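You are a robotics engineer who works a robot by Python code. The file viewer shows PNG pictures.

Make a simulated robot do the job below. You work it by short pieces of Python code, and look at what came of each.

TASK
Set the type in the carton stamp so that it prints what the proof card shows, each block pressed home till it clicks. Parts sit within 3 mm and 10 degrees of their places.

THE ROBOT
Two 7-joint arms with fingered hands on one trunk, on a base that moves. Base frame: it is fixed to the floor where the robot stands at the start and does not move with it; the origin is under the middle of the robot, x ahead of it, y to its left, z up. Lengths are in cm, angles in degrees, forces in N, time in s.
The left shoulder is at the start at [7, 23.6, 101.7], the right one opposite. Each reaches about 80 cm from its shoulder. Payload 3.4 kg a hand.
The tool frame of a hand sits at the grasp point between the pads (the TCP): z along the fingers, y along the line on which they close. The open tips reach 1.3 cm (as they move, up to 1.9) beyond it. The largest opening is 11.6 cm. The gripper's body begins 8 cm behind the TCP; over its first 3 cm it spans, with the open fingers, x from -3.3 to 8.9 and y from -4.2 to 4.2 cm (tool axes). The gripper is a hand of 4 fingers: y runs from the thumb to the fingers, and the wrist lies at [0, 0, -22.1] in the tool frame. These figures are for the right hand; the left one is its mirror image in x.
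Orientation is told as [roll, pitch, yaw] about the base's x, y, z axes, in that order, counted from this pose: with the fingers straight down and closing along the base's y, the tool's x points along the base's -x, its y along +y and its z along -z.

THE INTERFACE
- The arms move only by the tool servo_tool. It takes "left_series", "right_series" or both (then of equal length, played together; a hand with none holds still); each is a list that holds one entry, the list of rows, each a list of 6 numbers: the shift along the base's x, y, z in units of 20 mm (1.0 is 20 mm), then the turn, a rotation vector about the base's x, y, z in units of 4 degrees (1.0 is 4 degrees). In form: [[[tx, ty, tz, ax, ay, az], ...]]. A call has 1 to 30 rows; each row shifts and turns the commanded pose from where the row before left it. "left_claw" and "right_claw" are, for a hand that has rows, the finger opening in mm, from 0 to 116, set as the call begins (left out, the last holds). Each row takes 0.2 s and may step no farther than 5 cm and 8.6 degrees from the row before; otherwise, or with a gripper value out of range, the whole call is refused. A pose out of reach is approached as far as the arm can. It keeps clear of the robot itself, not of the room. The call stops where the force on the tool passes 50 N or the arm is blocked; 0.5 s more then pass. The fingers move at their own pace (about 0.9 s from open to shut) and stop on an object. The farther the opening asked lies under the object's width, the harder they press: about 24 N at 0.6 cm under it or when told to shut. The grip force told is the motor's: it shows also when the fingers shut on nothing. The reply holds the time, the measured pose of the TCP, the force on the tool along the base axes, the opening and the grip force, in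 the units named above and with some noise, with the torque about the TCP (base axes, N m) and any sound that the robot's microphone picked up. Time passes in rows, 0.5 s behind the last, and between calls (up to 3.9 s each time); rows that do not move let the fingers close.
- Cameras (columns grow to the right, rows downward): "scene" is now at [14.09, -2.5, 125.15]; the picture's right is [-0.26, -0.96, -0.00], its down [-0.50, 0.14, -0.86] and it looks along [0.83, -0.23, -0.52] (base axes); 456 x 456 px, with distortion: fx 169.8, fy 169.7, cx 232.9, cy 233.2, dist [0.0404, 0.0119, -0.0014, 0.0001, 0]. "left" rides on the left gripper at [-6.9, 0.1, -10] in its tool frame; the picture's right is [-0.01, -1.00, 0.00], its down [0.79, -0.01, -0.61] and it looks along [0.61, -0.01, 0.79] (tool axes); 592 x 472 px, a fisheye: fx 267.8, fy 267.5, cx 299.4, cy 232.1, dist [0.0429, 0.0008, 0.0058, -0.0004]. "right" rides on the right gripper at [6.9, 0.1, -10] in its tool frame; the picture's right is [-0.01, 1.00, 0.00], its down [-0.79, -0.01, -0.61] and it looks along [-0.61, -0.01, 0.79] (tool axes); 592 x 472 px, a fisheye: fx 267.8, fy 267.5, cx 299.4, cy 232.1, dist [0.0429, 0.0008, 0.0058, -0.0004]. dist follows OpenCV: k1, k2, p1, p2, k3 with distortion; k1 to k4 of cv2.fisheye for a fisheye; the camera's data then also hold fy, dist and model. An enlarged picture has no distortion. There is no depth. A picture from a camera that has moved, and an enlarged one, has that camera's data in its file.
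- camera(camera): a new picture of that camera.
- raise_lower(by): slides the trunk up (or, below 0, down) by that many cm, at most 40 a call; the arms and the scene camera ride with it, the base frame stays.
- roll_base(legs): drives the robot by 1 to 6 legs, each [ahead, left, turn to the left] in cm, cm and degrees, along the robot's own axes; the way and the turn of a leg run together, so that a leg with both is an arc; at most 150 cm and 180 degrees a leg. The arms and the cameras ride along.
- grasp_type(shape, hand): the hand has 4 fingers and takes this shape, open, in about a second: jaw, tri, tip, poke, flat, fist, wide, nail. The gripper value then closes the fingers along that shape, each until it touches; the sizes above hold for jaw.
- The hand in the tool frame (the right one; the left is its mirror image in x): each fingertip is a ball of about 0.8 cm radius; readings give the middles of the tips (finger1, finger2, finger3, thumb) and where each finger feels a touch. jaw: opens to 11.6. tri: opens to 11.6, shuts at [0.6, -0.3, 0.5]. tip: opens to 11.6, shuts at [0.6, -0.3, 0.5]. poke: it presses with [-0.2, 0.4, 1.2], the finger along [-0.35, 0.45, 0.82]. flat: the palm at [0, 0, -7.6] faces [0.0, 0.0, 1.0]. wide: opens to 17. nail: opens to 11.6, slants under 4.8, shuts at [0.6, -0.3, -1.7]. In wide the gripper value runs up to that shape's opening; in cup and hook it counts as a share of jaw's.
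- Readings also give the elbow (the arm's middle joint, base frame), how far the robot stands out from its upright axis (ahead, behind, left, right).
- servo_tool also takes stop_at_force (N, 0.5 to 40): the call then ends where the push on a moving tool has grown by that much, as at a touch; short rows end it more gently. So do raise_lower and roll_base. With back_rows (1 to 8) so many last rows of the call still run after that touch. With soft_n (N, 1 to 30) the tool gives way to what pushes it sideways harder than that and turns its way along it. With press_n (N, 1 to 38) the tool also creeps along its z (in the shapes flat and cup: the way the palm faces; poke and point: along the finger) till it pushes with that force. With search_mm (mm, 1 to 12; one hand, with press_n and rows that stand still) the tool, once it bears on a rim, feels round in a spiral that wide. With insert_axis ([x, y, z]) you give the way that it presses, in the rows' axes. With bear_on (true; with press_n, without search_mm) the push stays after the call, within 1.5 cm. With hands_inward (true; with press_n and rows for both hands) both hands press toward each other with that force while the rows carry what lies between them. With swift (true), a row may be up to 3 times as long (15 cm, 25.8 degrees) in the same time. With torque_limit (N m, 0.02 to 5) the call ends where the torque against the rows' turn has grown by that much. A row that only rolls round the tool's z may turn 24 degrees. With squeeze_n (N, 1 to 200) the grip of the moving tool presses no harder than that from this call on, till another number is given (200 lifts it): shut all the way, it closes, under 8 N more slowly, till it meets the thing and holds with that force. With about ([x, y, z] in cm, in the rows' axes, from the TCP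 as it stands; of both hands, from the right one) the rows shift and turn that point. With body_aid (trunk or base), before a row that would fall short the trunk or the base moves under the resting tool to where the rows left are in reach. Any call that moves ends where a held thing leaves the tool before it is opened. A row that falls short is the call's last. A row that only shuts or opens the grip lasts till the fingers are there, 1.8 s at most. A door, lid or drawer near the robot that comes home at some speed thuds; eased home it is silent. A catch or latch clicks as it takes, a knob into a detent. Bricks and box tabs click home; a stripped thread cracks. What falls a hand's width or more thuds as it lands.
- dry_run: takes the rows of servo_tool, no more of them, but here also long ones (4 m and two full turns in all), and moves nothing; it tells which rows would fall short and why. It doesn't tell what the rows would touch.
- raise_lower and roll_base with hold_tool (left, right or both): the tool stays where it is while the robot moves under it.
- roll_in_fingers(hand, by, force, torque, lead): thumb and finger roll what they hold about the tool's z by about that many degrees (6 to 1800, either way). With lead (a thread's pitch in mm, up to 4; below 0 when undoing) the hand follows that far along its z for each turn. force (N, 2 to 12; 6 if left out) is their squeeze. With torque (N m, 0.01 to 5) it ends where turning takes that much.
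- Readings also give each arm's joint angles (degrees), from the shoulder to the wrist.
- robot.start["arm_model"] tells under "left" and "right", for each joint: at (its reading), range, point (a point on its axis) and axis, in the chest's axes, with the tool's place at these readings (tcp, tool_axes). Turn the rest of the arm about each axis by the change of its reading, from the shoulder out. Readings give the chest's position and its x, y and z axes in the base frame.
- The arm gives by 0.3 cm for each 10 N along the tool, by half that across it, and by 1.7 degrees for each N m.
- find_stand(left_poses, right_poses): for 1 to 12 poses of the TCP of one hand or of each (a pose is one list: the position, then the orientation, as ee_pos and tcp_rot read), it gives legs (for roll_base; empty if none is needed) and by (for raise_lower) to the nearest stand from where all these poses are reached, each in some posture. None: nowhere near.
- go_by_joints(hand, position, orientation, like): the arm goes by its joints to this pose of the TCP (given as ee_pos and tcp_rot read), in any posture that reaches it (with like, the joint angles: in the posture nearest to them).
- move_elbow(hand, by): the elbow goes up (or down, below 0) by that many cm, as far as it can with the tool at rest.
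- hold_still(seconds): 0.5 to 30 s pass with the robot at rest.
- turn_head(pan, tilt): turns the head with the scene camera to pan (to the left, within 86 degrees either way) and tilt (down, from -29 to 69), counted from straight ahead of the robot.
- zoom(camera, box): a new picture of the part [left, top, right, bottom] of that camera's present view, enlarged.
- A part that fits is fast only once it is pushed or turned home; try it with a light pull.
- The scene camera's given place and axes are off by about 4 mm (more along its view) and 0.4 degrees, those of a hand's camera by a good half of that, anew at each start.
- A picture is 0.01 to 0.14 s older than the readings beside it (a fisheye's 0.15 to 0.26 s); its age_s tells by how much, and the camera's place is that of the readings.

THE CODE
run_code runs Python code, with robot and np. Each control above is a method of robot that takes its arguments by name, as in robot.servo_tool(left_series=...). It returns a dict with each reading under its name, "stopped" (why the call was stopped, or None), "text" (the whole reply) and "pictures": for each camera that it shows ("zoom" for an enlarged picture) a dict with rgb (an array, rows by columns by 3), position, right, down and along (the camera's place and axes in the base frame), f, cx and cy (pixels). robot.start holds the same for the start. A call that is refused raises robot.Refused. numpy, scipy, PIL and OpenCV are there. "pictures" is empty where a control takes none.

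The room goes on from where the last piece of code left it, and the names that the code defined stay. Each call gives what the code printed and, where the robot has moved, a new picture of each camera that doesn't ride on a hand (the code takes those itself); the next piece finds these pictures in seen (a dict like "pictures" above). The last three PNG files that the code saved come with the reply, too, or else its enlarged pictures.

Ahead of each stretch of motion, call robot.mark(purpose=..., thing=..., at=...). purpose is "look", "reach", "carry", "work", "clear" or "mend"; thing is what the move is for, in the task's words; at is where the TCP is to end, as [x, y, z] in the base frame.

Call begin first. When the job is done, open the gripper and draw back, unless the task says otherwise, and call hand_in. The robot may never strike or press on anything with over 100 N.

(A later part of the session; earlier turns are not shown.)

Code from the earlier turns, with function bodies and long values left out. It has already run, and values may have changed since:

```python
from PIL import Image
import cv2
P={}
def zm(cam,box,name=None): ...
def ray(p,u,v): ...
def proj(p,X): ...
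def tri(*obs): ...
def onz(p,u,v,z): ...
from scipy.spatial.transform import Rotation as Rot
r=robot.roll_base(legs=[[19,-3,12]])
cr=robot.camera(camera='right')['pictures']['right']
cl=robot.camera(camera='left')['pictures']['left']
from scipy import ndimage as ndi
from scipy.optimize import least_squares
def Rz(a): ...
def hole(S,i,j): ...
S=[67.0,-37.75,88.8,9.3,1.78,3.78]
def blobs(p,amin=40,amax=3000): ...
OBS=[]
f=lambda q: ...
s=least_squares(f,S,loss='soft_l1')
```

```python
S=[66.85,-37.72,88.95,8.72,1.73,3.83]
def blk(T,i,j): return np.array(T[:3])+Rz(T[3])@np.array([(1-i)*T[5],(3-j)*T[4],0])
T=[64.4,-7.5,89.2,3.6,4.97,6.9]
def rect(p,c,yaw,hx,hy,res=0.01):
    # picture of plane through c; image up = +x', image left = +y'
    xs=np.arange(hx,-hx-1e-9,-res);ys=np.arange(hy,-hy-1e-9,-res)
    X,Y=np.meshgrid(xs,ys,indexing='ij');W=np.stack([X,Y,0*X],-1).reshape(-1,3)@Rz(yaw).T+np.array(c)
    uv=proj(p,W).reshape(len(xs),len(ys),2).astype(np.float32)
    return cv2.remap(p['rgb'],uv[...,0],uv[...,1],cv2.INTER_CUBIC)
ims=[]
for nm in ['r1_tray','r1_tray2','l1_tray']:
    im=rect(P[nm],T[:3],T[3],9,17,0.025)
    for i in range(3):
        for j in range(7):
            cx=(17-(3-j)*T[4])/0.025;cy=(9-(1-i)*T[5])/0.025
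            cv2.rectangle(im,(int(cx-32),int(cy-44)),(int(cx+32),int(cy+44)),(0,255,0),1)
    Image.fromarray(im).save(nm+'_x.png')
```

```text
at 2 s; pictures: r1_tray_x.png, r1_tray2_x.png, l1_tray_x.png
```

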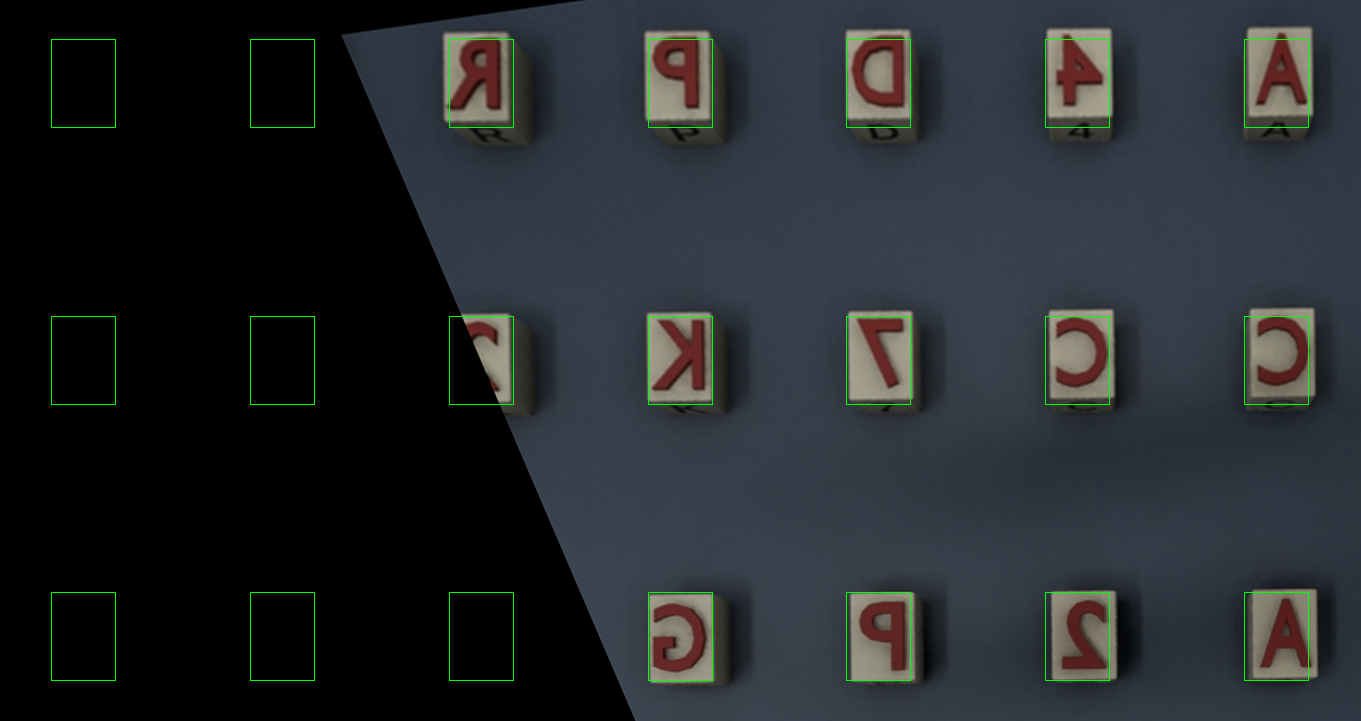

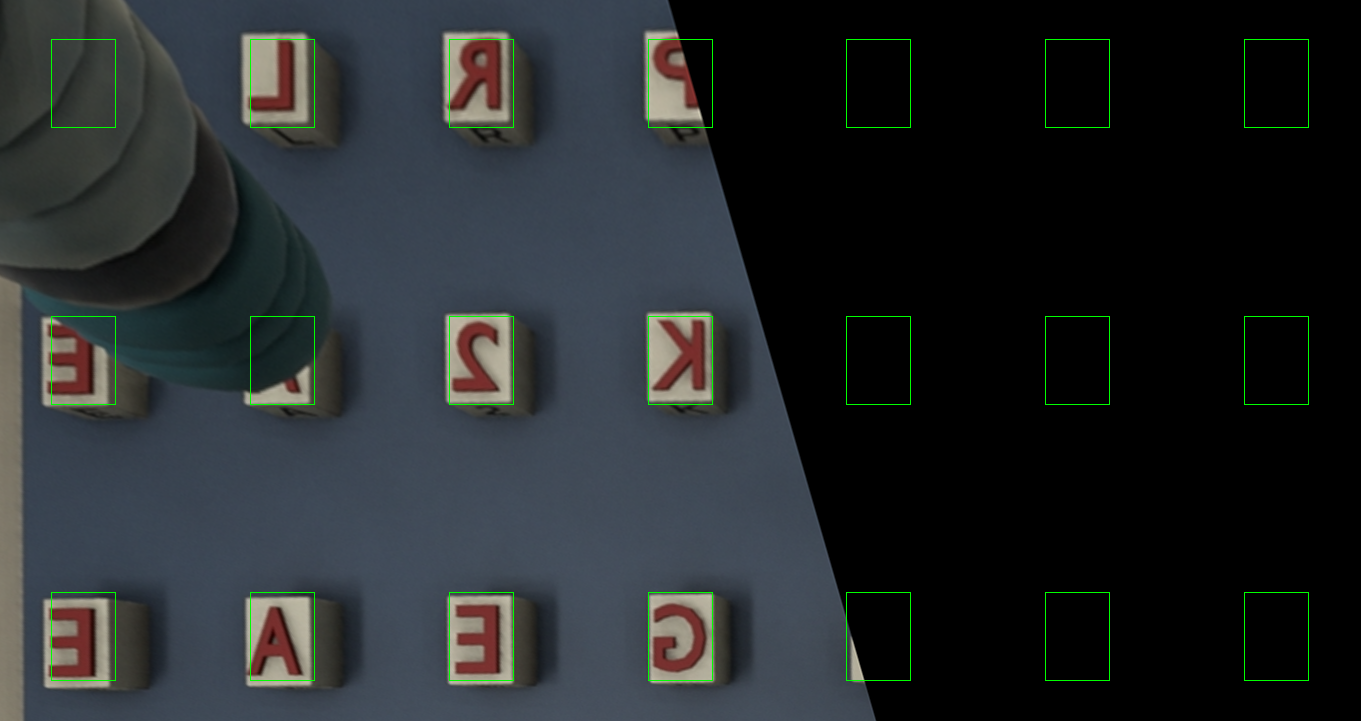

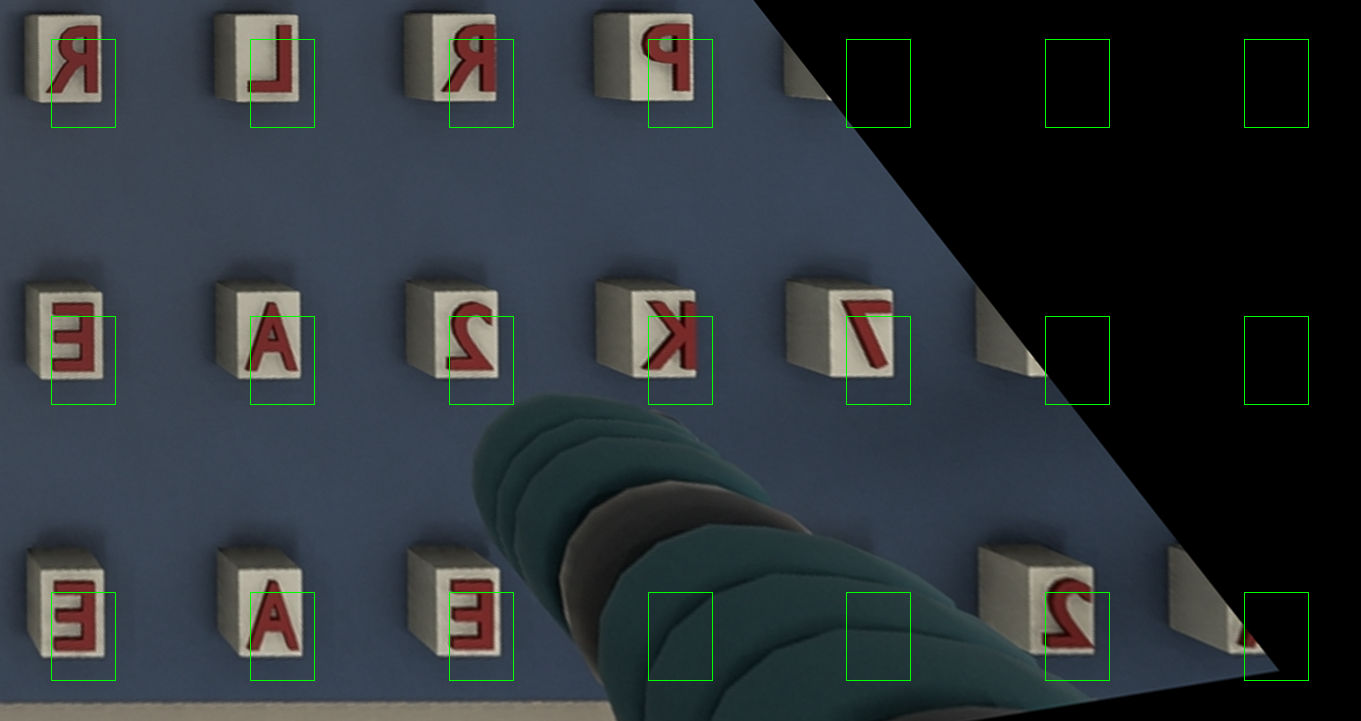

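```python
robot.mark(purpose="reach",thing="type block E",at=[57.2,-3.0,96])
r=robot.grasp_type(shape='tip',hand='right');print(r['text'])
cr=robot.camera(camera='right')['pictures']['right'];Image.fromarray(cr['rgb']).save('a.png')
zm('scene',[270,130,390,250],'b')
R0=np.diag([-1.,1,-1])
def Rtool(rpy): return Rot.from_euler('xyz',rpy,degrees=True).as_matrix()@R0
def rpy(R): return Rot.from_matrix(R@R0.T).as_euler('xyz',degrees=True)
def rows_to(p0,Ra,p1,Rb,n,ease=True):
    t=np.linspace(0,1,n+1); s=t*t*(3-2*t)*0.6+0.4*t if ease else t
    rv=Rot.from_matrix(Rb@Ra.T).as_rotvec(degrees=True);dp=np.array(p1,float)-np.array(p0,float)
    return [list(np.r_[dp*k/2,rv*k/4].astype(float)) for k in np.diff(s)]
p0=np.array(r['right_ee_pos']);Ra=Rtool(r['right_tcp_rot'])
rows=rows_to(p0,Ra,[57.2,-3,97],Rtool([0,0,93.6]),14)
pl=np.array(r['left_ee_pos']);Rl=Rtool(r['left_tcp_rot'])
rowsl=rows_to(pl,Rl,[52,38,110],Rl,14)
print(robot.dry_run(right_series=[rows],left_series=[rowsl])['text'])
```

```text
time: 3.0
left_ee_pos: [65.34, 16.71, 112.72]
left_tcp_rot: [0.2, 0.2, 12.2]
left_ft_force: [0.0, -0.2, -0.3]
left_torque: [0.05, -0.02, 0.0]
left_width: 11.57
left_finger_force: 0.1
left_shape: jaw
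left_fingertips: [[-1.88, 6.59, 0.5], [1.93, 6.56, 0.49], [1.96, -6.6, 0.49], [-1.92, -6.54, 0.59]]
left_joint angles: [134.7, 4.0, -106.5, 41.2, -50.3, 115.1, -50.3]
left_elbow: [40.25, 26.59, 120.14]
right_ee_pos: [62.25, -17.99, 111.55]
right_tcp_rot: [0.2, 0.1, 12.2]
right_ft_force: [0.2, -0.1, -0.6]
right_torque: [0.02, -0.01, -0.01]
right_width: 11.6
right_finger_force: 0.0
right_shape: tip
right_fingertips: [[1.93, 6.62, 0.57], [-1.84, 6.58, 0.54], [-1.88, -6.63, 0.46], [1.96, -6.64, 0.47]]
right_joint angles: [-6.0, 146.6, 32.0, 89.4, -32.1, 102.1, 116.5]
right_elbow: [38.05, -34.83, 125.07]
trunk travel left (down, up): [-52.4, 41.6]
robot x, y, heading: [18.59, -0.93, 12.0]
stands out: [58.9, 26.3, 30.0, 45.1]
chest position: [18.98, -1.01, 101.67]
chest axes: [[0.9773, 0.2117, -0.0023], [-0.2117, 0.9773, 0.0008], [0.0024, -0.0003, 1.0]]
head pan, tilt: [-15.3, 31.0]
every row is in reach
left fingertips at the last pose, as now bent (base frame): [[52.3, 44.9, 109.5], [48.6, 44.1, 109.5], [51.4, 31.2, 109.5], [55.1, 32.0, 109.5]]
right fingertips at the last pose, as now bent (base frame): [[50.6, -5.1, 96.5], [50.3, -1.3, 96.5], [63.5, -0.5, 96.5], [63.7, -4.3, 96.5]]
at 3 s; pictures: scene, a.png, b.png
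```

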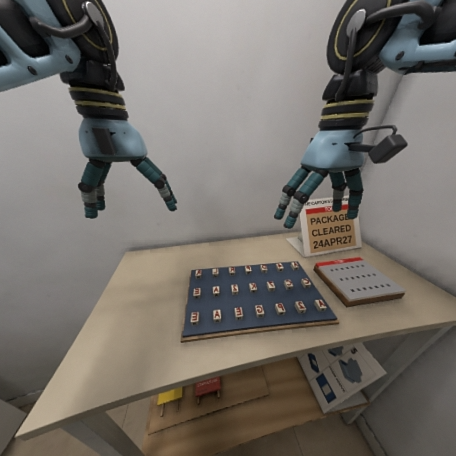

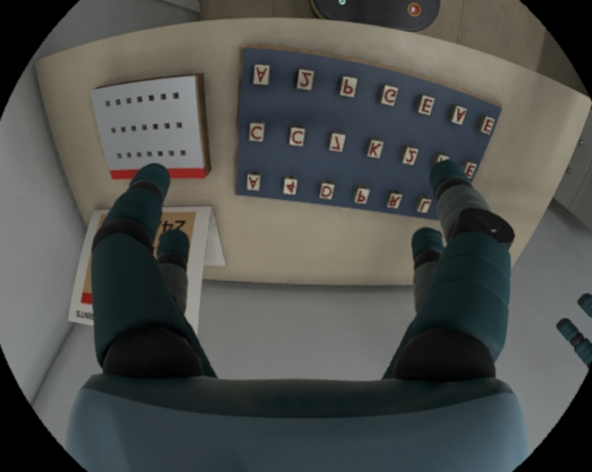

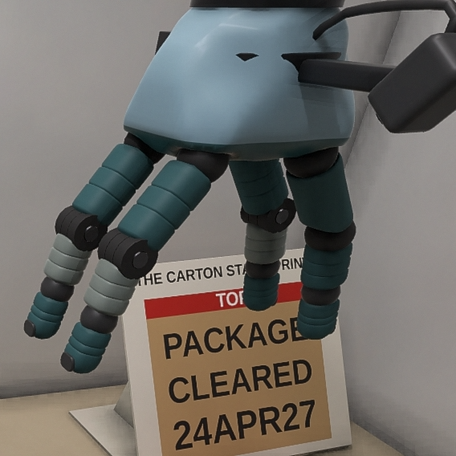

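```python
robot.mark(purpose="reach",thing="type block E",at=[57.2,-2.4,96])
rows=rows_to(p0,Ra,[57.2,-2.4,96],Rtool([0,0,93.6]),14)
r=robot.servo_tool(right_series=[rows],left_series=[rowsl],right_claw=36);print(r['text'])
cr=robot.camera(camera='right')['pictures']['right'];Image.fromarray(cr['rgb']).resize((1184,944),Image.LANCZOS).save('a.png')
P['r2']=cr
print(proj(robot.camera(camera='scene')['pictures']['scene'],r['right_ee_pos']))
zm('scene',[160,200,300,340],'b');zm('left',[300,50,540,290],'c');
```

```text
time: 7.0
left_ee_pos: [51.8, 38.11, 110.1]
left_tcp_rot: [0.1, 0.2, 12.2]
left_ft_force: [-0.3, 0.0, 0.5]
left_torque: [0.01, -0.01, -0.01]
left_width: 11.57
left_finger_force: 0.1
left_shape: jaw
left_fingertips: [[-1.88, 6.59, 0.5], [1.93, 6.56, 0.49], [1.96, -6.6, 0.49], [-1.92, -6.54, 0.59]]
left_joint angles: [152.8, 52.0, -118.2, 86.4, -54.7, 115.7, -56.8]
left_elbow: [25.92, 45.58, 117.81]
right_ee_pos: [57.07, -2.35, 95.97]
right_tcp_rot: [0.0, 0.3, 93.6]
right_ft_force: [-0.6, 0.2, -0.9]
right_torque: [0.02, 0.0, 0.01]
right_width: 3.48
right_finger_force: 0.1
right_shape: tip
right_fingertips: [[1.97, 2.54, 0.48], [-1.91, 2.53, 0.51], [-1.92, -2.47, 0.46], [1.97, -2.59, 0.52]]
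right_joint angles: [-40.1, 146.0, 67.5, 112.0, -49.8, 84.3, 76.2]
right_elbow: [49.43, -31.51, 119.65]
left joints allow a turn about the tool's z of: [110.0, -240.0]
right joints allow a turn about the tool's z of: [90.0, -250.0]
trunk travel left (down, up): [-52.4, 41.6]
robot x, y, heading: [18.59, -0.93, 12.0]
stands out: [50.2, 26.3, 50.9, 43.5]
chest position: [18.94, -0.85, 101.63]
chest axes: [[0.9773, 0.2117, -0.0022], [-0.2117, 0.9773, -0.0006], [0.002, 0.001, 1.0]]
head pan, tilt: [-15.3, 31.0]
[[236.69 292.01]]
at 7 s; pictures: scene, a.png, b.png, c.png
```

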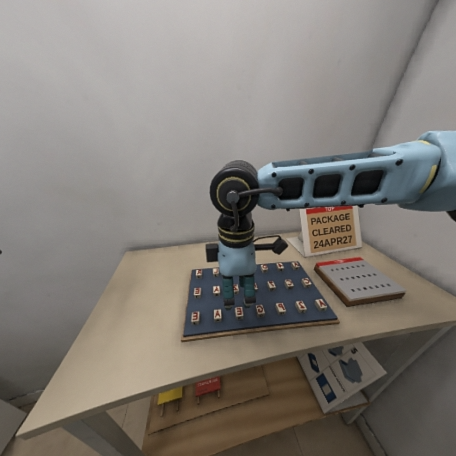

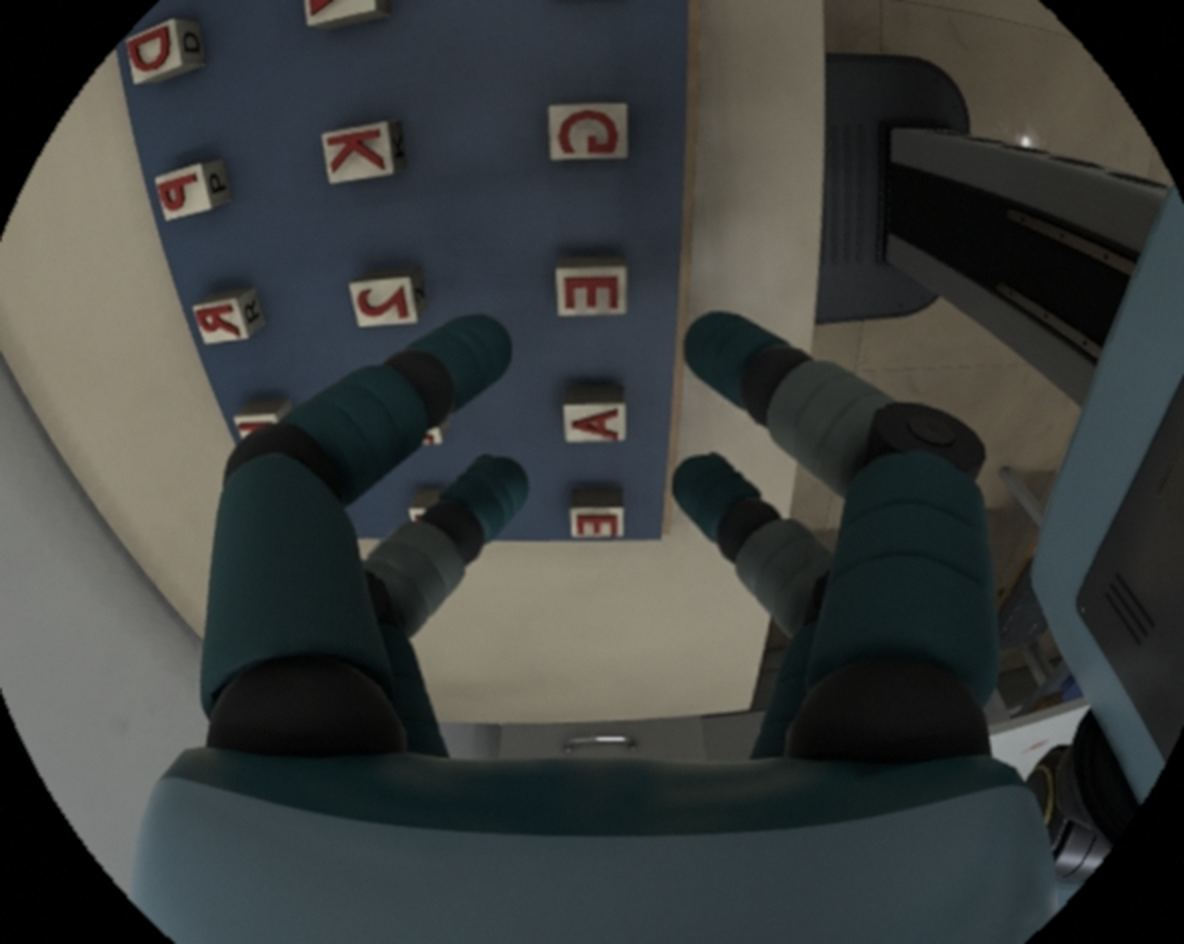

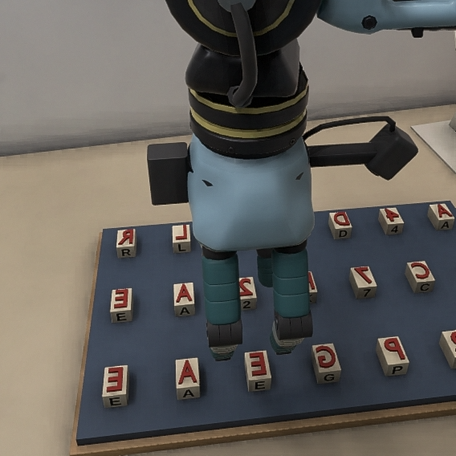

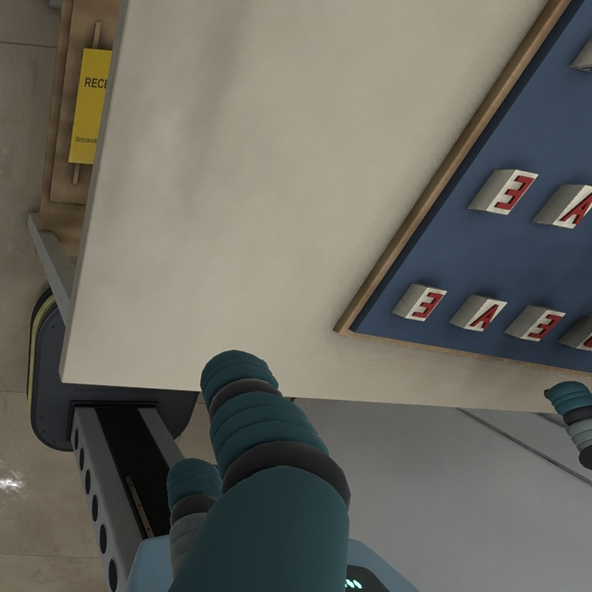

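```python
R2=r
zm('right',[220,10,370,160],'r2_near');zm('right',[120,40,270,190],'r2_mid');zm('right',[40,0,190,150],'r2_far');zm('right',[140,110,460,290],'r2_f')
def toolpose(p):
    # tool pose implied by the picture's camera data
    Rc=np.array([p['right'],p['down'],p['along']]).T
    return Rc
def rect3(p,o,ex,ey,w,h,res):
    xs=np.arange(-w,w+1e-9,res);ys=np.arange(-h,h+1e-9,res);X,Y=np.meshgrid(xs,ys)
    W=np.array(o)+X.reshape(-1,1)*np.array(ex)+Y.reshape(-1,1)*np.array(ey)
    uv=proj(p,W).reshape(len(ys),len(xs),2).astype(np.float32)
    return cv2.remap(p['rgb'],uv[...,0],uv[...,1],cv2.INTER_CUBIC)
Rt=Rtool(r['right_tcp_rot']);pt=np.array(r['right_ee_pos'])
print(Rt.T@(P['r2']['position']-pt), Rt.T@toolpose(P['r2']))
im=rect3(P['r2_f'],pt+Rt@[1.9,0,-1],Rt[:,1],Rt[:,2],6,4,0.01)
for k in range(-6,7): cv2.line(im,(600+k*100,0),(600+k*100,800),(0,200,0),1)
for k in range(-4,5): cv2.line(im,(0,400+k*100),(1200,400+k*100),(0,200,0),1)
for y in (2.55,-2.55): cv2.circle(im,(int(600+y*100),550),80,(255,255,0),1)
Image.fromarray(im).save('a.png')
zm('scene',[205,255,275,325],'b');Image.fromarray(np.hstack([P['r2_near']['rgb'],P['r2_mid']['rgb']])).save('c.png')
```

```text
[ 6.86  0.2  -9.98] [[-0.01 -0.79 -0.61]
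 [ 1.   -0.01 -0.01]
 [-0.   -0.61  0.79]]
at 7 s; pictures: a.png, b.png, c.png
```

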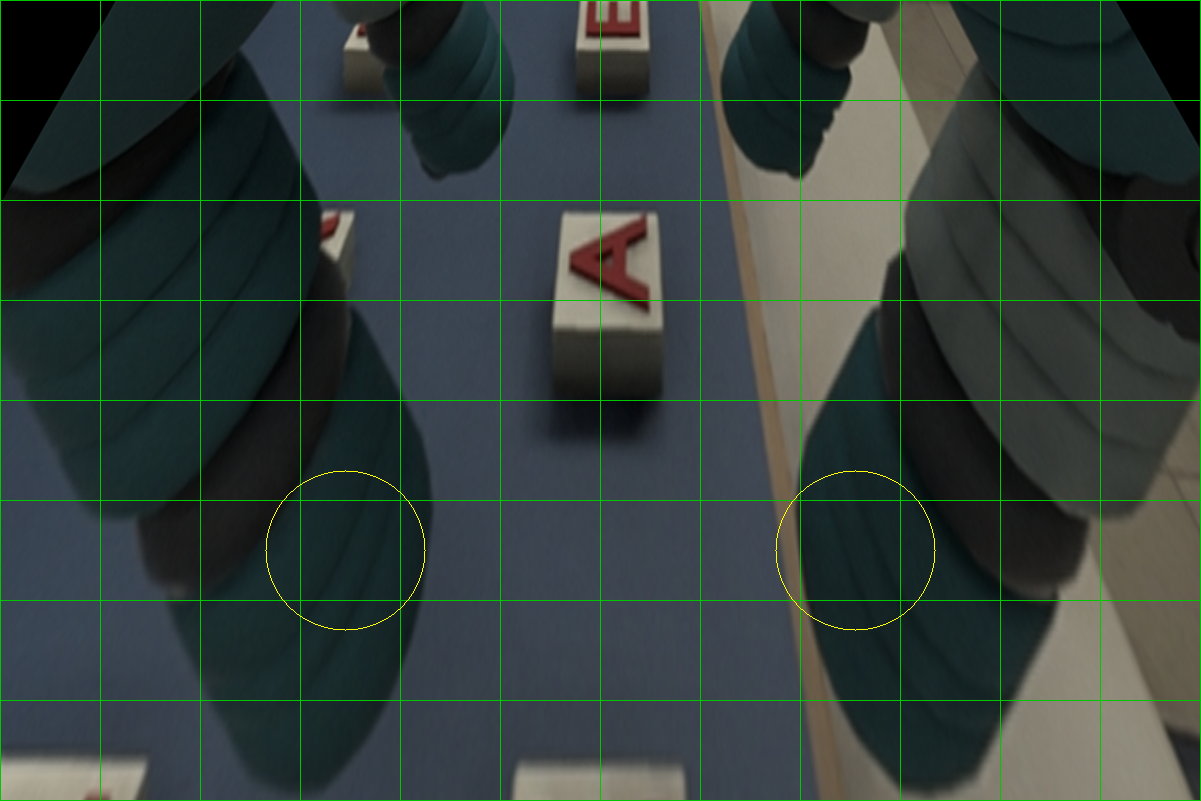

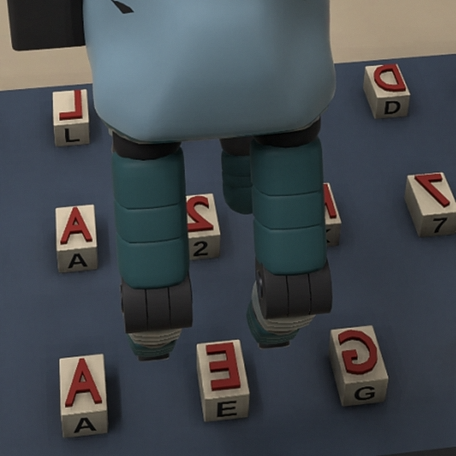

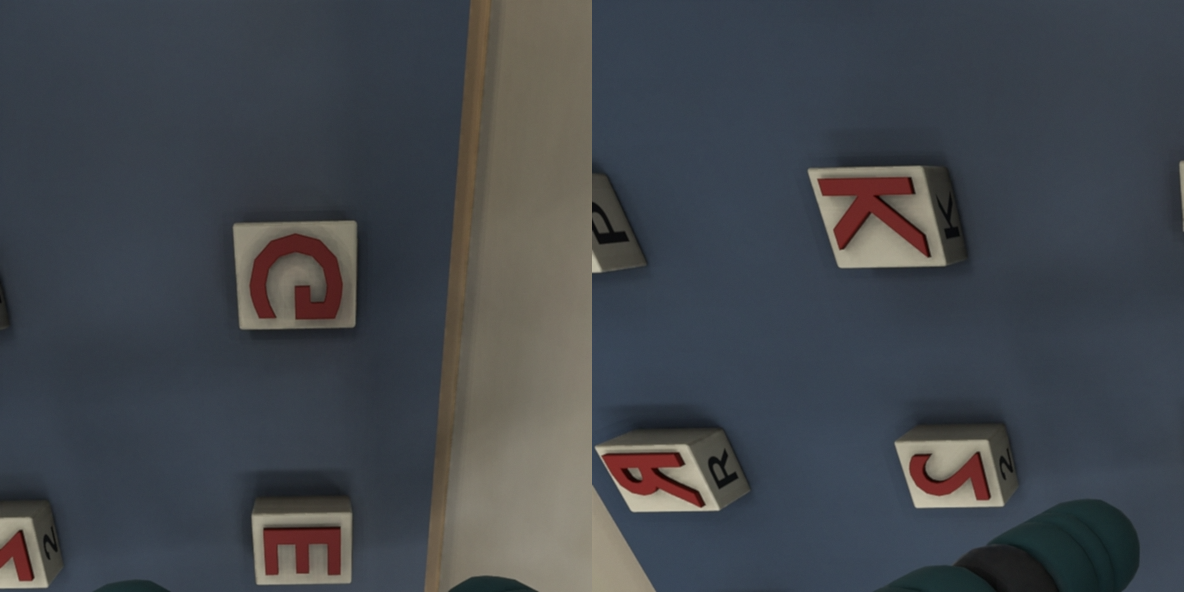

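```python
def onplane(p,u,v,o,n):
    a,dv=ray(p,u,v);return a+dv*((np.array(o)-a)@n)/(dv@n)
for nm,(u,v) in dict(ttip=(478,348),tdj=(420,388),tmj=(285,470),ftip=(720,345),fdj=(775,385),fmj=(925,450)).items():
    print(nm,Rt.T@(onplane(P['r2'],u/2,v/2,pt+Rt@[1.9,0,0],Rt[:,0])-pt))
for nm,(u,v) in dict(ttip=(497,485),tdj=(450,530),ftip=(703,483),fdj=(750,530)).items():
    print(nm,Rt.T@(onplane(P['r2'],u/2,v/2,pt+Rt@[-1.9,0,0],Rt[:,0])-pt))
def sphere(im,p,C,rad,col=(255,255,0)):
    dv=C-p['position'];L=np.linalg.norm(dv);dv/=L;e1=np.cross(dv,[0.3,0.5,0.1]);e1/=np.linalg.norm(e1);e2=np.cross(dv,e1)
    t=np.linspace(0,2*np.pi,40);W=C+rad*(np.outer(np.cos(t),e1)+np.outer(np.sin(t),e2))
    cv2.polylines(im,[np.round(proj(p,W)*16).astype(np.int32)],True,col,1,cv2.LINE_AA,4)
p=zm('right',[190,130,410,300],'r2_f2');im=p['rgb'].copy()
for t in r['right_fingertips']: sphere(im,p,pt+Rt@t,0.8)
Image.fromarray(im).resize((im.shape[1]*2,im.shape[0]*2),Image.LANCZOS).save('a.png')
cl=robot.camera(camera='left')['pictures']['left'];print(proj(cl,pt))
u,v=proj(cl,pt+[0,0,2])[0];zm('left',[int(u-45),int(v-45),int(min(u+45,592)),int(v+45)],'b');
```

```text
ttip [ 1.9  -2.53  0.81]
tdj [ 1.9  -3.38 -0.96]
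tmj [ 1.9  -5.14 -3.58]
ftip [1.9  2.87 0.84]
fdj [ 1.9   3.63 -0.98]
fmj [ 1.9   5.9  -3.17]
ttip [-1.9  -2.52  0.62]
tdj [-1.9  -3.43 -1.06]
ftip [-1.9   2.82  0.62]
fdj [-1.9   3.7  -1.15]
[[580.89 189.78]]
at 7 s; pictures: r2_f2.png, a.png, b.png
```

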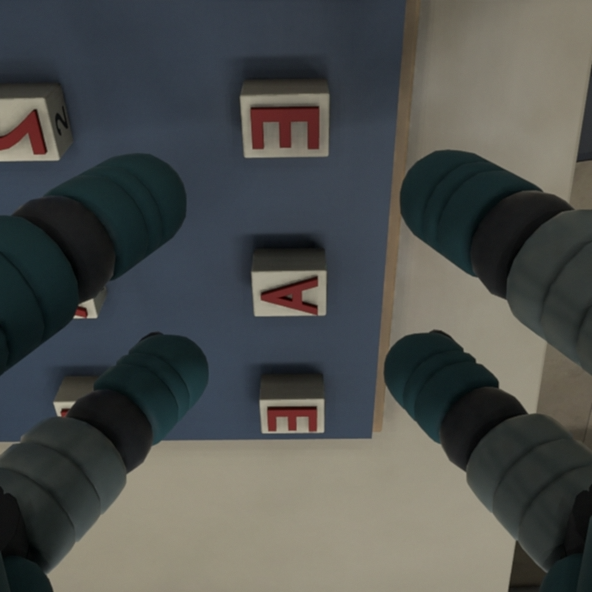

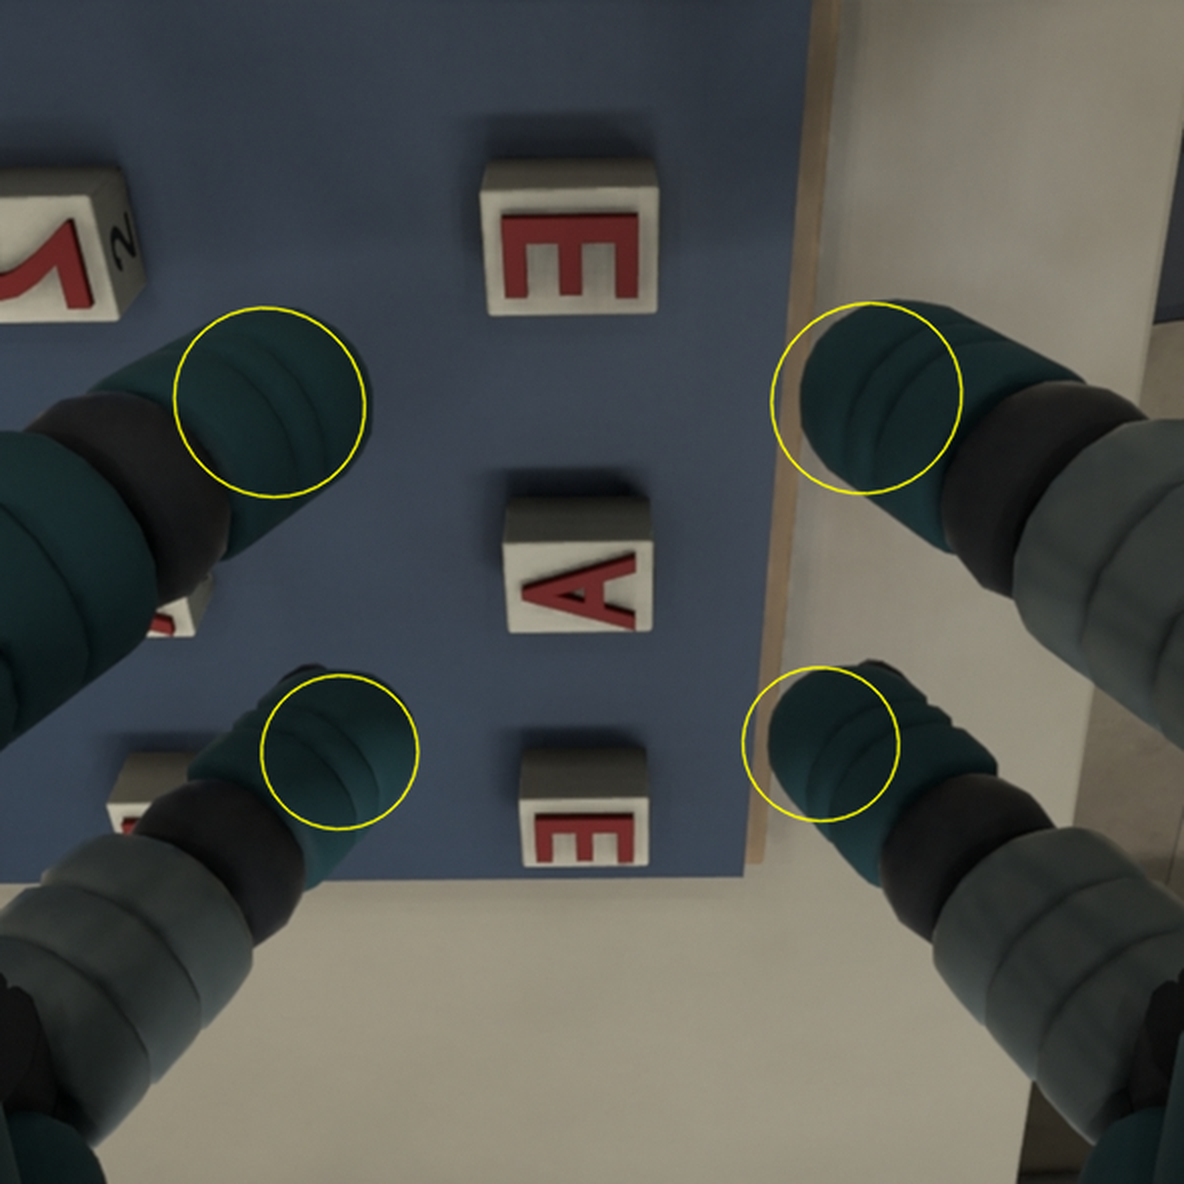

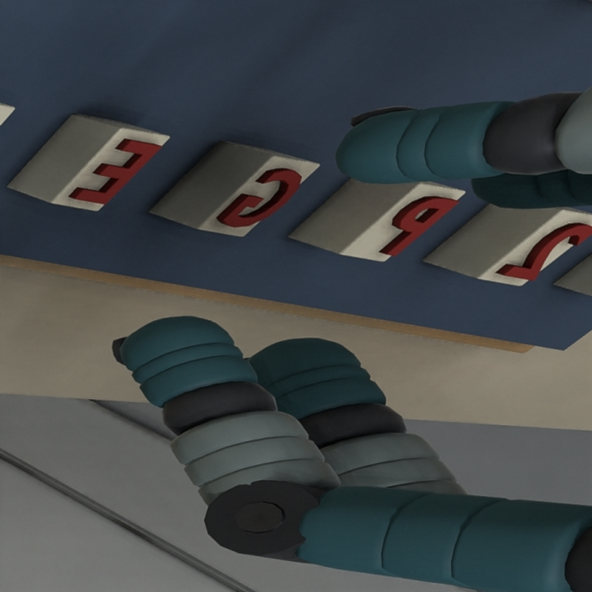

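```python
for k in range(4):
    q=robot.camera(camera='right');p=q['pictures']['right'];print(p['position'].tolist(),np.round(p['along'],4).tolist(),np.round(p['right'],4).tolist())
for n in ['r2','r2_near','r2_mid','r2_far','r2_f2']: print(n,P[n]['position'].tolist(),P[n]['along'].tolist())
def find_top(p,c,yaw,hx=1.1,hy=0.8,search=0.45,res=0.01):
    im=rect(p,c,yaw,hx+0.8,hy+0.8,res).astype(float)
    g=ndi.gaussian_filter(im[...,0],1.5)   # red channel: top face and type are both bright
    gg=ndi.gaussian_filter(im[...,1],1.5)
    H,W=g.shape;cy,cx=(H-1)/2,(W-1)/2
    n=int(search/res)
    def prof(axis):
        if axis==0: a=np.percentile(gg[:,int(cx-hy*0.75/res):int(cx+hy*0.75/res)],75,axis=1)
        else: a=np.percentile(gg[int(cy-hx*0.75/res):int(cy+hx*0.75/res),:],75,axis=0)
        return np.gradient(ndi.gaussian_filter1d(a,1.0))
    out=[]
    for axis,h,c0 in ((0,hx,cy),(1,hy,cx)):
        dgr=prof(axis);hh=h/res
        offs=np.arange(-n,n+1);best=None
        sc=[dgr[int(c0+o-hh)-4:int(c0+o-hh)+5].max()-dgr[int(c0+o+hh)-4:int(c0+o+hh)+5].min() for o in offs if 5<c0+o-hh and c0+o+hh<len(dgr)-5]
        oo=[o for o in offs if 5<c0+o-hh and c0+o+hh<len(dgr)-5][int(np.argmax(sc))]
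        def pk(i0,sg):
            w=sg*dgr[i0-6:i0+7];k=w.argmax()+i0-6;ww=np.clip(sg*dgr[k-3:k+4],0,None)**2;return (ww*np.arange(k-3,k+4)).sum()/ww.sum(),sg*dgr[k]
        (e0,s0_),(e1,s1_)=pk(int(c0+oo-hh),1),pk(int(c0+oo+hh),-1)
        out.append((-((e0+e1)/2-c0)*res,(e1-e0)*res,min(s0_,s1_)))
    return np.array(c)+Rz(yaw)@[out[0][0],out[1][0],0],out[0][1],out[1][1],min(out[0][2],out[1][2])
T=[64.45,-7.47,89.35,3.75,4.98,6.95]
vis={'r_tray':[(2,6),(2,5),(2,4),(1,6),(1,5),(1,4),(1,3),(0,6),(0,5),(0,4),(0,3)],
 'r1_tray':[(i,j) for i in range(3) for j in range(3,7)]+[(0,2)],'r1_tray2':[(2,0),(2,1),(2,2),(2,3),(1,2),(1,3),(0,1),(0,2)],
 'r2_near':[(2,3),(2,2)],'r2_mid':[(1,3),(1,2),(0,2)],'r2_far':[(0,3),(0,4)],'r2_f2':[(2,2),(2,1),(2,0)]}
BOBS=[]
for nm,L in vis.items():
    for i,j in L:
        c0=blk(T,i,j);c1,lx,ly,sg=find_top(P[nm],c0,T[3]);print(nm,i,j,c1-c0,round(lx,2),round(ly,2),round(sg,1))
        BOBS.append((nm,i,j,*proj(P[nm],c1)[0]))
```

```text
[57.3, -9.16, 105.99] [-0.0326, 0.6026, -0.7973] [-0.9986, -0.0523, 0.0013]
[57.3, -9.16, 105.99] [-0.0326, 0.6026, -0.7973] [-0.9986, -0.0523, 0.0013]
[57.3, -9.16, 105.99] [-0.0326, 0.6026, -0.7973] [-0.9986, -0.0523, 0.0013]
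[57.3, -9.16, 105.99] [-0.0326, 0.6026, -0.7973] [-0.9986, -0.0523, 0.0013]
r2 [57.3, -9.16, 105.99] [-0.0326, 0.6026, -0.7973]
r2_near [57.3, -9.16, 105.99] [-0.0326, 0.6026, -0.7973]
r2_mid [57.3, -9.16, 105.99] [-0.0326, 0.6026, -0.7973]
r2_far [57.3, -9.16, 105.99] [-0.0326, 0.6026, -0.7973]
r2_f2 [57.3, -9.16, 105.99] [-0.0326, 0.6026, -0.7973]
r_tray 2 6 [-0.07 -0.08  0.  ] 2.23 1.62 8.1
r_tray 2 5 [-0.09 -0.04  0.  ] 2.22 1.6 7.9
r_tray 2 4 [-0.11  0.01  0.  ] 2.22 1.61 8.3
r_tray 1 6 [ 0.01 -0.04  0.  ] 2.24 1.61 6.9
r_tray 1 5 [0.01 0.01 0.  ] 2.23 1.6 7.2
r_tray 1 4 [-0.43  0.03  0.  ] 2.09 1.62 0.2
r_tray 1 3 [-0.02  0.11  0.  ] 2.24 1.62 6.5
r_tray 0 6 [ 0.11 -0.    0.  ] 2.23 1.62 5.9
r_tray 0 5 [0.1  0.06 0.  ] 2.23 1.6 6.2
r_tray 0 4 [0.1  0.11 0.  ] 2.23 1.62 2.0
r_tray 0 3 [0.08 0.16 0.  ] 2.23 1.61 1.4
r1_tray 0 3 [ 0.04 -0.02  0.  ] 2.21 1.61 8.6
r1_tray 0 4 [ 0.06 -0.05  0.  ] 2.19 1.6 9.2
r1_tray 0 5 [ 0.08 -0.06  0.  ] 2.2 1.62 9.7
r1_tray 0 6 [ 0.1  -0.08  0.  ] 2.2 1.6 9.1
r1_tray 1 3 [-0.01 -0.06  0.  ] 2.2 1.61 8.2
r1_tray 1 4 [ 0.02 -0.08  0.  ] 2.2 1.6 11.1
r1_tray 1 5 [ 0.04 -0.1   0.  ] 2.2 1.61 9.6
r1_tray 1 6 [ 0.07 -0.12  0.  ] 2.2 1.6 8.0
r1_tray 2 3 [-0.06 -0.09  0.  ] 2.2 1.59 9.9
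r1_tray 2 4 [-0.03 -0.12  0.  ] 2.2 1.59 10.0
r1_tray 2 5 [-0.   -0.15  0.  ] 2.2 1.61 9.5
r1_tray 2 6 [ 0.03 -0.16  0.  ] 2.21 1.61 7.8
r1_tray 0 2 [0.02 0.01 0.  ] 2.21 1.61 6.6
r1_tray2 2 0 [-0.15  0.02  0.  ] 2.22 1.61 9.5
r1_tray2 2 1 [-0.12 -0.02  0.  ] 2.21 1.61 10.6
r1_tray2 2 2 [-0.09 -0.06  0.  ] 2.21 1.6 10.7
r1_tray2 2 3 [-0.06 -0.09  0.  ] 2.2 1.59 9.8
r1_tray2 1 2 [-0.03 -0.03  0.  ] 2.21 1.61 10.3
r1_tray2 1 3 [-0.01 -0.06  0.  ] 2.2 1.61 8.6
r1_tray2 0 1 [-0.    0.03  0.  ] 2.2 1.63 7.1
r1_tray2 0 2 [0.02 0.01 0.  ] 2.21 1.61 6.7
code14:21: RuntimeWarning: invalid value encountered in scalar divide
  w=sg*dgr[i0-6:i0+7];k=w.argmax()+i0-6;ww=np.clip(sg*dgr[k-3:k+4],0,None)**2;return (ww*np.arange(k-3,k+4)).sum()/ww.sum(),sg*dgr[k]
r2_near 2 3 [nan nan nan] 2.21 nan -0.0
r2_near 2 2 [ 0.01 -0.44  0.  ] 2.21 1.73 -1.3
r2_mid 1 3 [ 0.1  -0.15  0.  ] 2.2 1.66 0.1
r2_mid 1 2 [0.05 0.5  0.  ] 2.2 1.55 0.1
r2_mid 0 2 [ 0.16 -0.01  0.  ] 2.21 1.62 0.0
r2_far 0 3 [0.17 0.02 0.  ] 2.22 1.69 0.1
r2_far 0 4 [nan nan nan] 2.21 nan -0.1
r2_f2 2 2 [-0.02  0.13  0.  ] 2.21 1.65 0.0
r2_f2 2 1 [ 0.  -0.5  0. ] 2.21 1.61 12.3
r2_f2 2 0 [-0.02 -0.43  0.  ] 2.21 1.6 10.0
at 7 s; pictures: none, as the robot has not moved
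```

```python
BOBS=[]
for nm,L in vis.items():
    for i,j in L:
        c0=blk(T,i,j)+(np.array([0,-0.45,0]) if nm.startswith('r2') else 0);c1,lx,ly,sg=find_top(P[nm],c0,T[3],search=0.3)
        ok=sg>4 and abs(lx-2.2)<0.06 and abs(ly-1.6)<0.06
        if nm.startswith('r2'):print(nm,i,j,c1-blk(T,i,j),round(lx,2),round(ly,2),round(sg,1))
        if ok:BOBS.append((nm,i,j,*proj(P[nm],c1)[0]))
def adj(p,m,dp=np.zeros(6)):
    # m: mount error in camera axes (shift cm, turn deg); dp: pose error in base axes
    Rc=np.array([p['right'],p['down'],p['along']]).T
    U,_,Vt=np.linalg.svd(Rc);Rc=U@Vt
    q=dict(p);q['position']=np.array(p['position'])+Rc@m[:3]+dp[:3]
    Rn=Rot.from_rotvec(dp[3:],degrees=True).as_matrix()@Rc@Rot.from_rotvec(m[3:6],degrees=True).as_matrix()
    q['right'],q['down'],q['along']=Rn.T;return q
def grp(nm): return nm.split('_')[0]
def BA(sig_p=0.03,sig_r=0.05):
    names=sorted({o[0] for o in OBS+BOBS});G=sorted({grp(n) for n in names})
    def f(x):
        S_,T_,mr,ms=x[:6],x[6:12],x[12:18],x[18:24];D={g:x[24+6*k:30+6*k] for k,g in enumerate(G)}
        Q={n:adj(P[n],mr if n[0]=='r' else ms,D[grp(n)]) for n in names};res=[]
        for n in names:
            for O,fn,M in((OBS,hole,S_),(BOBS,blk,T_)):
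                o=[a for a in O if a[0]==n]
                if o:
                    W=np.array([fn(M,a[1],a[2]) for a in o]);res.append(((proj(Q[n],W)-np.array([a[3:5] for a in o]))/0.7).ravel())
        res+= [mr[:3]/0.2,mr[3:]/0.25,ms[:3]/0.4,ms[3:]/0.4]+[np.r_[v[:3]/sig_p,v[3:]/sig_r] for v in D.values()]
        return np.concatenate(res)
    s=least_squares(f,np.r_[S,T,np.zeros(12+6*len(G))],loss='soft_l1',f_scale=2)
    x=s.x;sd=np.sqrt(np.diag(np.linalg.inv(s.jac.T@s.jac)))
    for nm,k in(('S',0),('T',6),('mr',12),('ms',18)):print(nm,np.round(x[k:k+6],3).tolist(),sd[k:k+6])
    for k,g in enumerate(G):print(g,x[24+6*k:30+6*k])
    print('rms',np.std(s.fun));return x
x=BA()
```

```text
r2_near 2 3 [ 0.04 -0.63  0.  ] 2.22 1.61 14.4
r2_near 2 2 [ 0.02 -0.57  0.  ] 2.21 1.6 11.7
r2_mid 1 3 [ 0.14 -0.61  0.  ] 2.21 1.61 14.1
r2_mid 1 2 [ 0.12 -0.55  0.  ] 2.2 1.6 12.4
r2_mid 0 2 [ 0.19 -0.54  0.  ] 2.21 1.6 12.6
r2_far 0 3 [ 0.21 -0.59  0.  ] 2.22 1.61 9.3
r2_far 0 4 [ 0.22 -0.63  0.  ] 2.21 1.6 9.7
r2_f2 2 2 [ 0.02 -0.57  0.  ] 2.21 1.6 10.4
r2_f2 2 1 [ 0.  -0.5  0. ] 2.22 1.61 12.3
r2_f2 2 0 [-0.01 -0.43  0.  ] 2.22 1.6 9.9
S [67.003, -38.008, 89.117, 8.528, 1.728, 3.824] [0.1  0.1  0.23 0.14 0.   0.01]
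T [64.812, -7.787, 89.234, 3.741, 5.023, 7.03] [0.07 0.06 0.23 0.14 0.02 0.02]
mr [-0.215, 0.194, 0.254, 0.05, -0.24, 0.113] [0.06 0.14 0.18 0.07 0.1  0.12]
ms [0.369, -0.145, -0.245, 0.221, -0.164, 0.056] [0.14 0.22 0.16 0.13 0.15 0.13]
r [ 0.04  0.   -0.01  0.04 -0.02 -0.01]
r1 [-0.04 -0.01  0.12 -0.04  0.   -0.05]
r2 [ 0.    0.01 -0.07 -0.01 -0.    0.06]
s [ 0.  0.  0.  0. -0.  0.]
s1 [-0. -0.  0. -0. -0. -0.]
rms 0.4114043156505171
at 7 s; pictures: none, as the robot has not moved
```

```python
S,T,MR=list(x[:6]),list(x[6:12]),x[12:18].copy()
PP=np.array([1.95,0,0.5]);TILT=25
def Rx(a): return Rot.from_euler('x',a,degrees=True).as_matrix()
def Rg(yaw,tilt=TILT): return Rz(yaw)@Rx(tilt)@Rz(90)@R0
CMD={'p':np.array([57.2,-2.4,96.]),'R':Rtool([0,0,93.6])}
LOG=[]
def short(r):
    ks=['time','right_ee_pos','right_tcp_rot','right_ft_force','right_torque','right_width','right_finger_force','right_fingertips']
    s=' | '.join(f"{k.replace('right_','')} {r[k]}" for k in ks)
    extra=[l for l in r['text'].split('\n') if not any(l.startswith(k) for k in ('time','left','right_ee','right_tcp','right_ft_force','right_torque','right_width','right_finger_force','right_shape','right_fingertips','right_joint','right_elbow','right joints','trunk','robot x','stands','chest','head'))]
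    print(s,'| stopped',r['stopped'],extra)
def mkrows(poses):
    rows=[];p,R=CMD['p'],CMD['R']
    for q,Q in poses:
        rows.append([float(v) for v in np.r_[(q-p)/2,Rot.from_matrix(Q@R.T).as_rotvec(degrees=True)/4]]);p,R=q,Q
    return rows
def play(poses,quiet=False,**kw):
    rows=mkrows(poses);r=robot.servo_tool(right_series=[rows],**kw)
    CMD['p'],CMD['R']=poses[-1]
    if r['stopped'] or 'press_n' in kw: CMD['p']=np.array(r['right_ee_pos'])
    LOG.append((CMD['p'].copy(),r))
    if not quiet: short(r)
    return r
def pinch(): return CMD['p']+CMD['R']@PP
def line(P1,R1,n,ease=True):
    P0,Ra=pinch(),CMD['R'];t=np.linspace(0,1,n+1)[1:];s=t*t*(3-2*t)*0.6+0.4*t if ease else t
    rv=Rot.from_matrix(R1@Ra.T).as_rotvec();out=[]
    for k in s:
        Q=Rot.from_rotvec(rv*k).as_matrix()@Ra;out.append((P0+(np.array(P1)-P0)*k-Q@PP,Q))
    return out
tgt=blk(T,2,2)+[0,0,2.6]
poses=line(tgt,Rg(T[3]),6)
print(robot.dry_run(right_series=[mkrows(poses)])['text'])
robot.mark(purpose="reach",thing="type block E",at=poses[-1][0].tolist())
r=play(poses);print(r['right_joint angles'],r['right_elbow'],CMD['p'],rpy(CMD['R']))
P['r3']=robot.camera(camera='right')['pictures']['right'];Image.fromarray(P['r3']['rgb']).resize((1184,944),Image.LANCZOS).save('a.png')
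zm('right',[220,70,380,230],'r3_near');
```

```text
every row is in reach
right fingertips at the last pose, as now bent (base frame): [[54.8, -3.2, 91.8], [54.6, 0.2, 93.4], [59.6, 0.6, 93.4], [59.9, -2.9, 91.8]]
time 8.7 | ee_pos [57.22, -1.39, 93.14] | tcp_rot [-0.1, -24.9, 93.8] | ft_force [0.8, 0.3, -0.9] | torque [0.01, 0.03, 0.01] | width 3.44 | finger_force 0.1 | fingertips [[1.89, 2.58, 0.54], [-1.91, 2.53, 0.51], [-1.92, -2.47, 0.46], [1.97, -2.59, 0.52]] | stopped None []
[-46.1, 125.4, 66.3, 125.5, -55.4, 63.4, 71.6] [48.23, -40.04, 113.41] [57.37 -1.68 93.11] [  0.   -25.    93.74]
at 9 s; pictures: scene, a.png, r3_near.png
```

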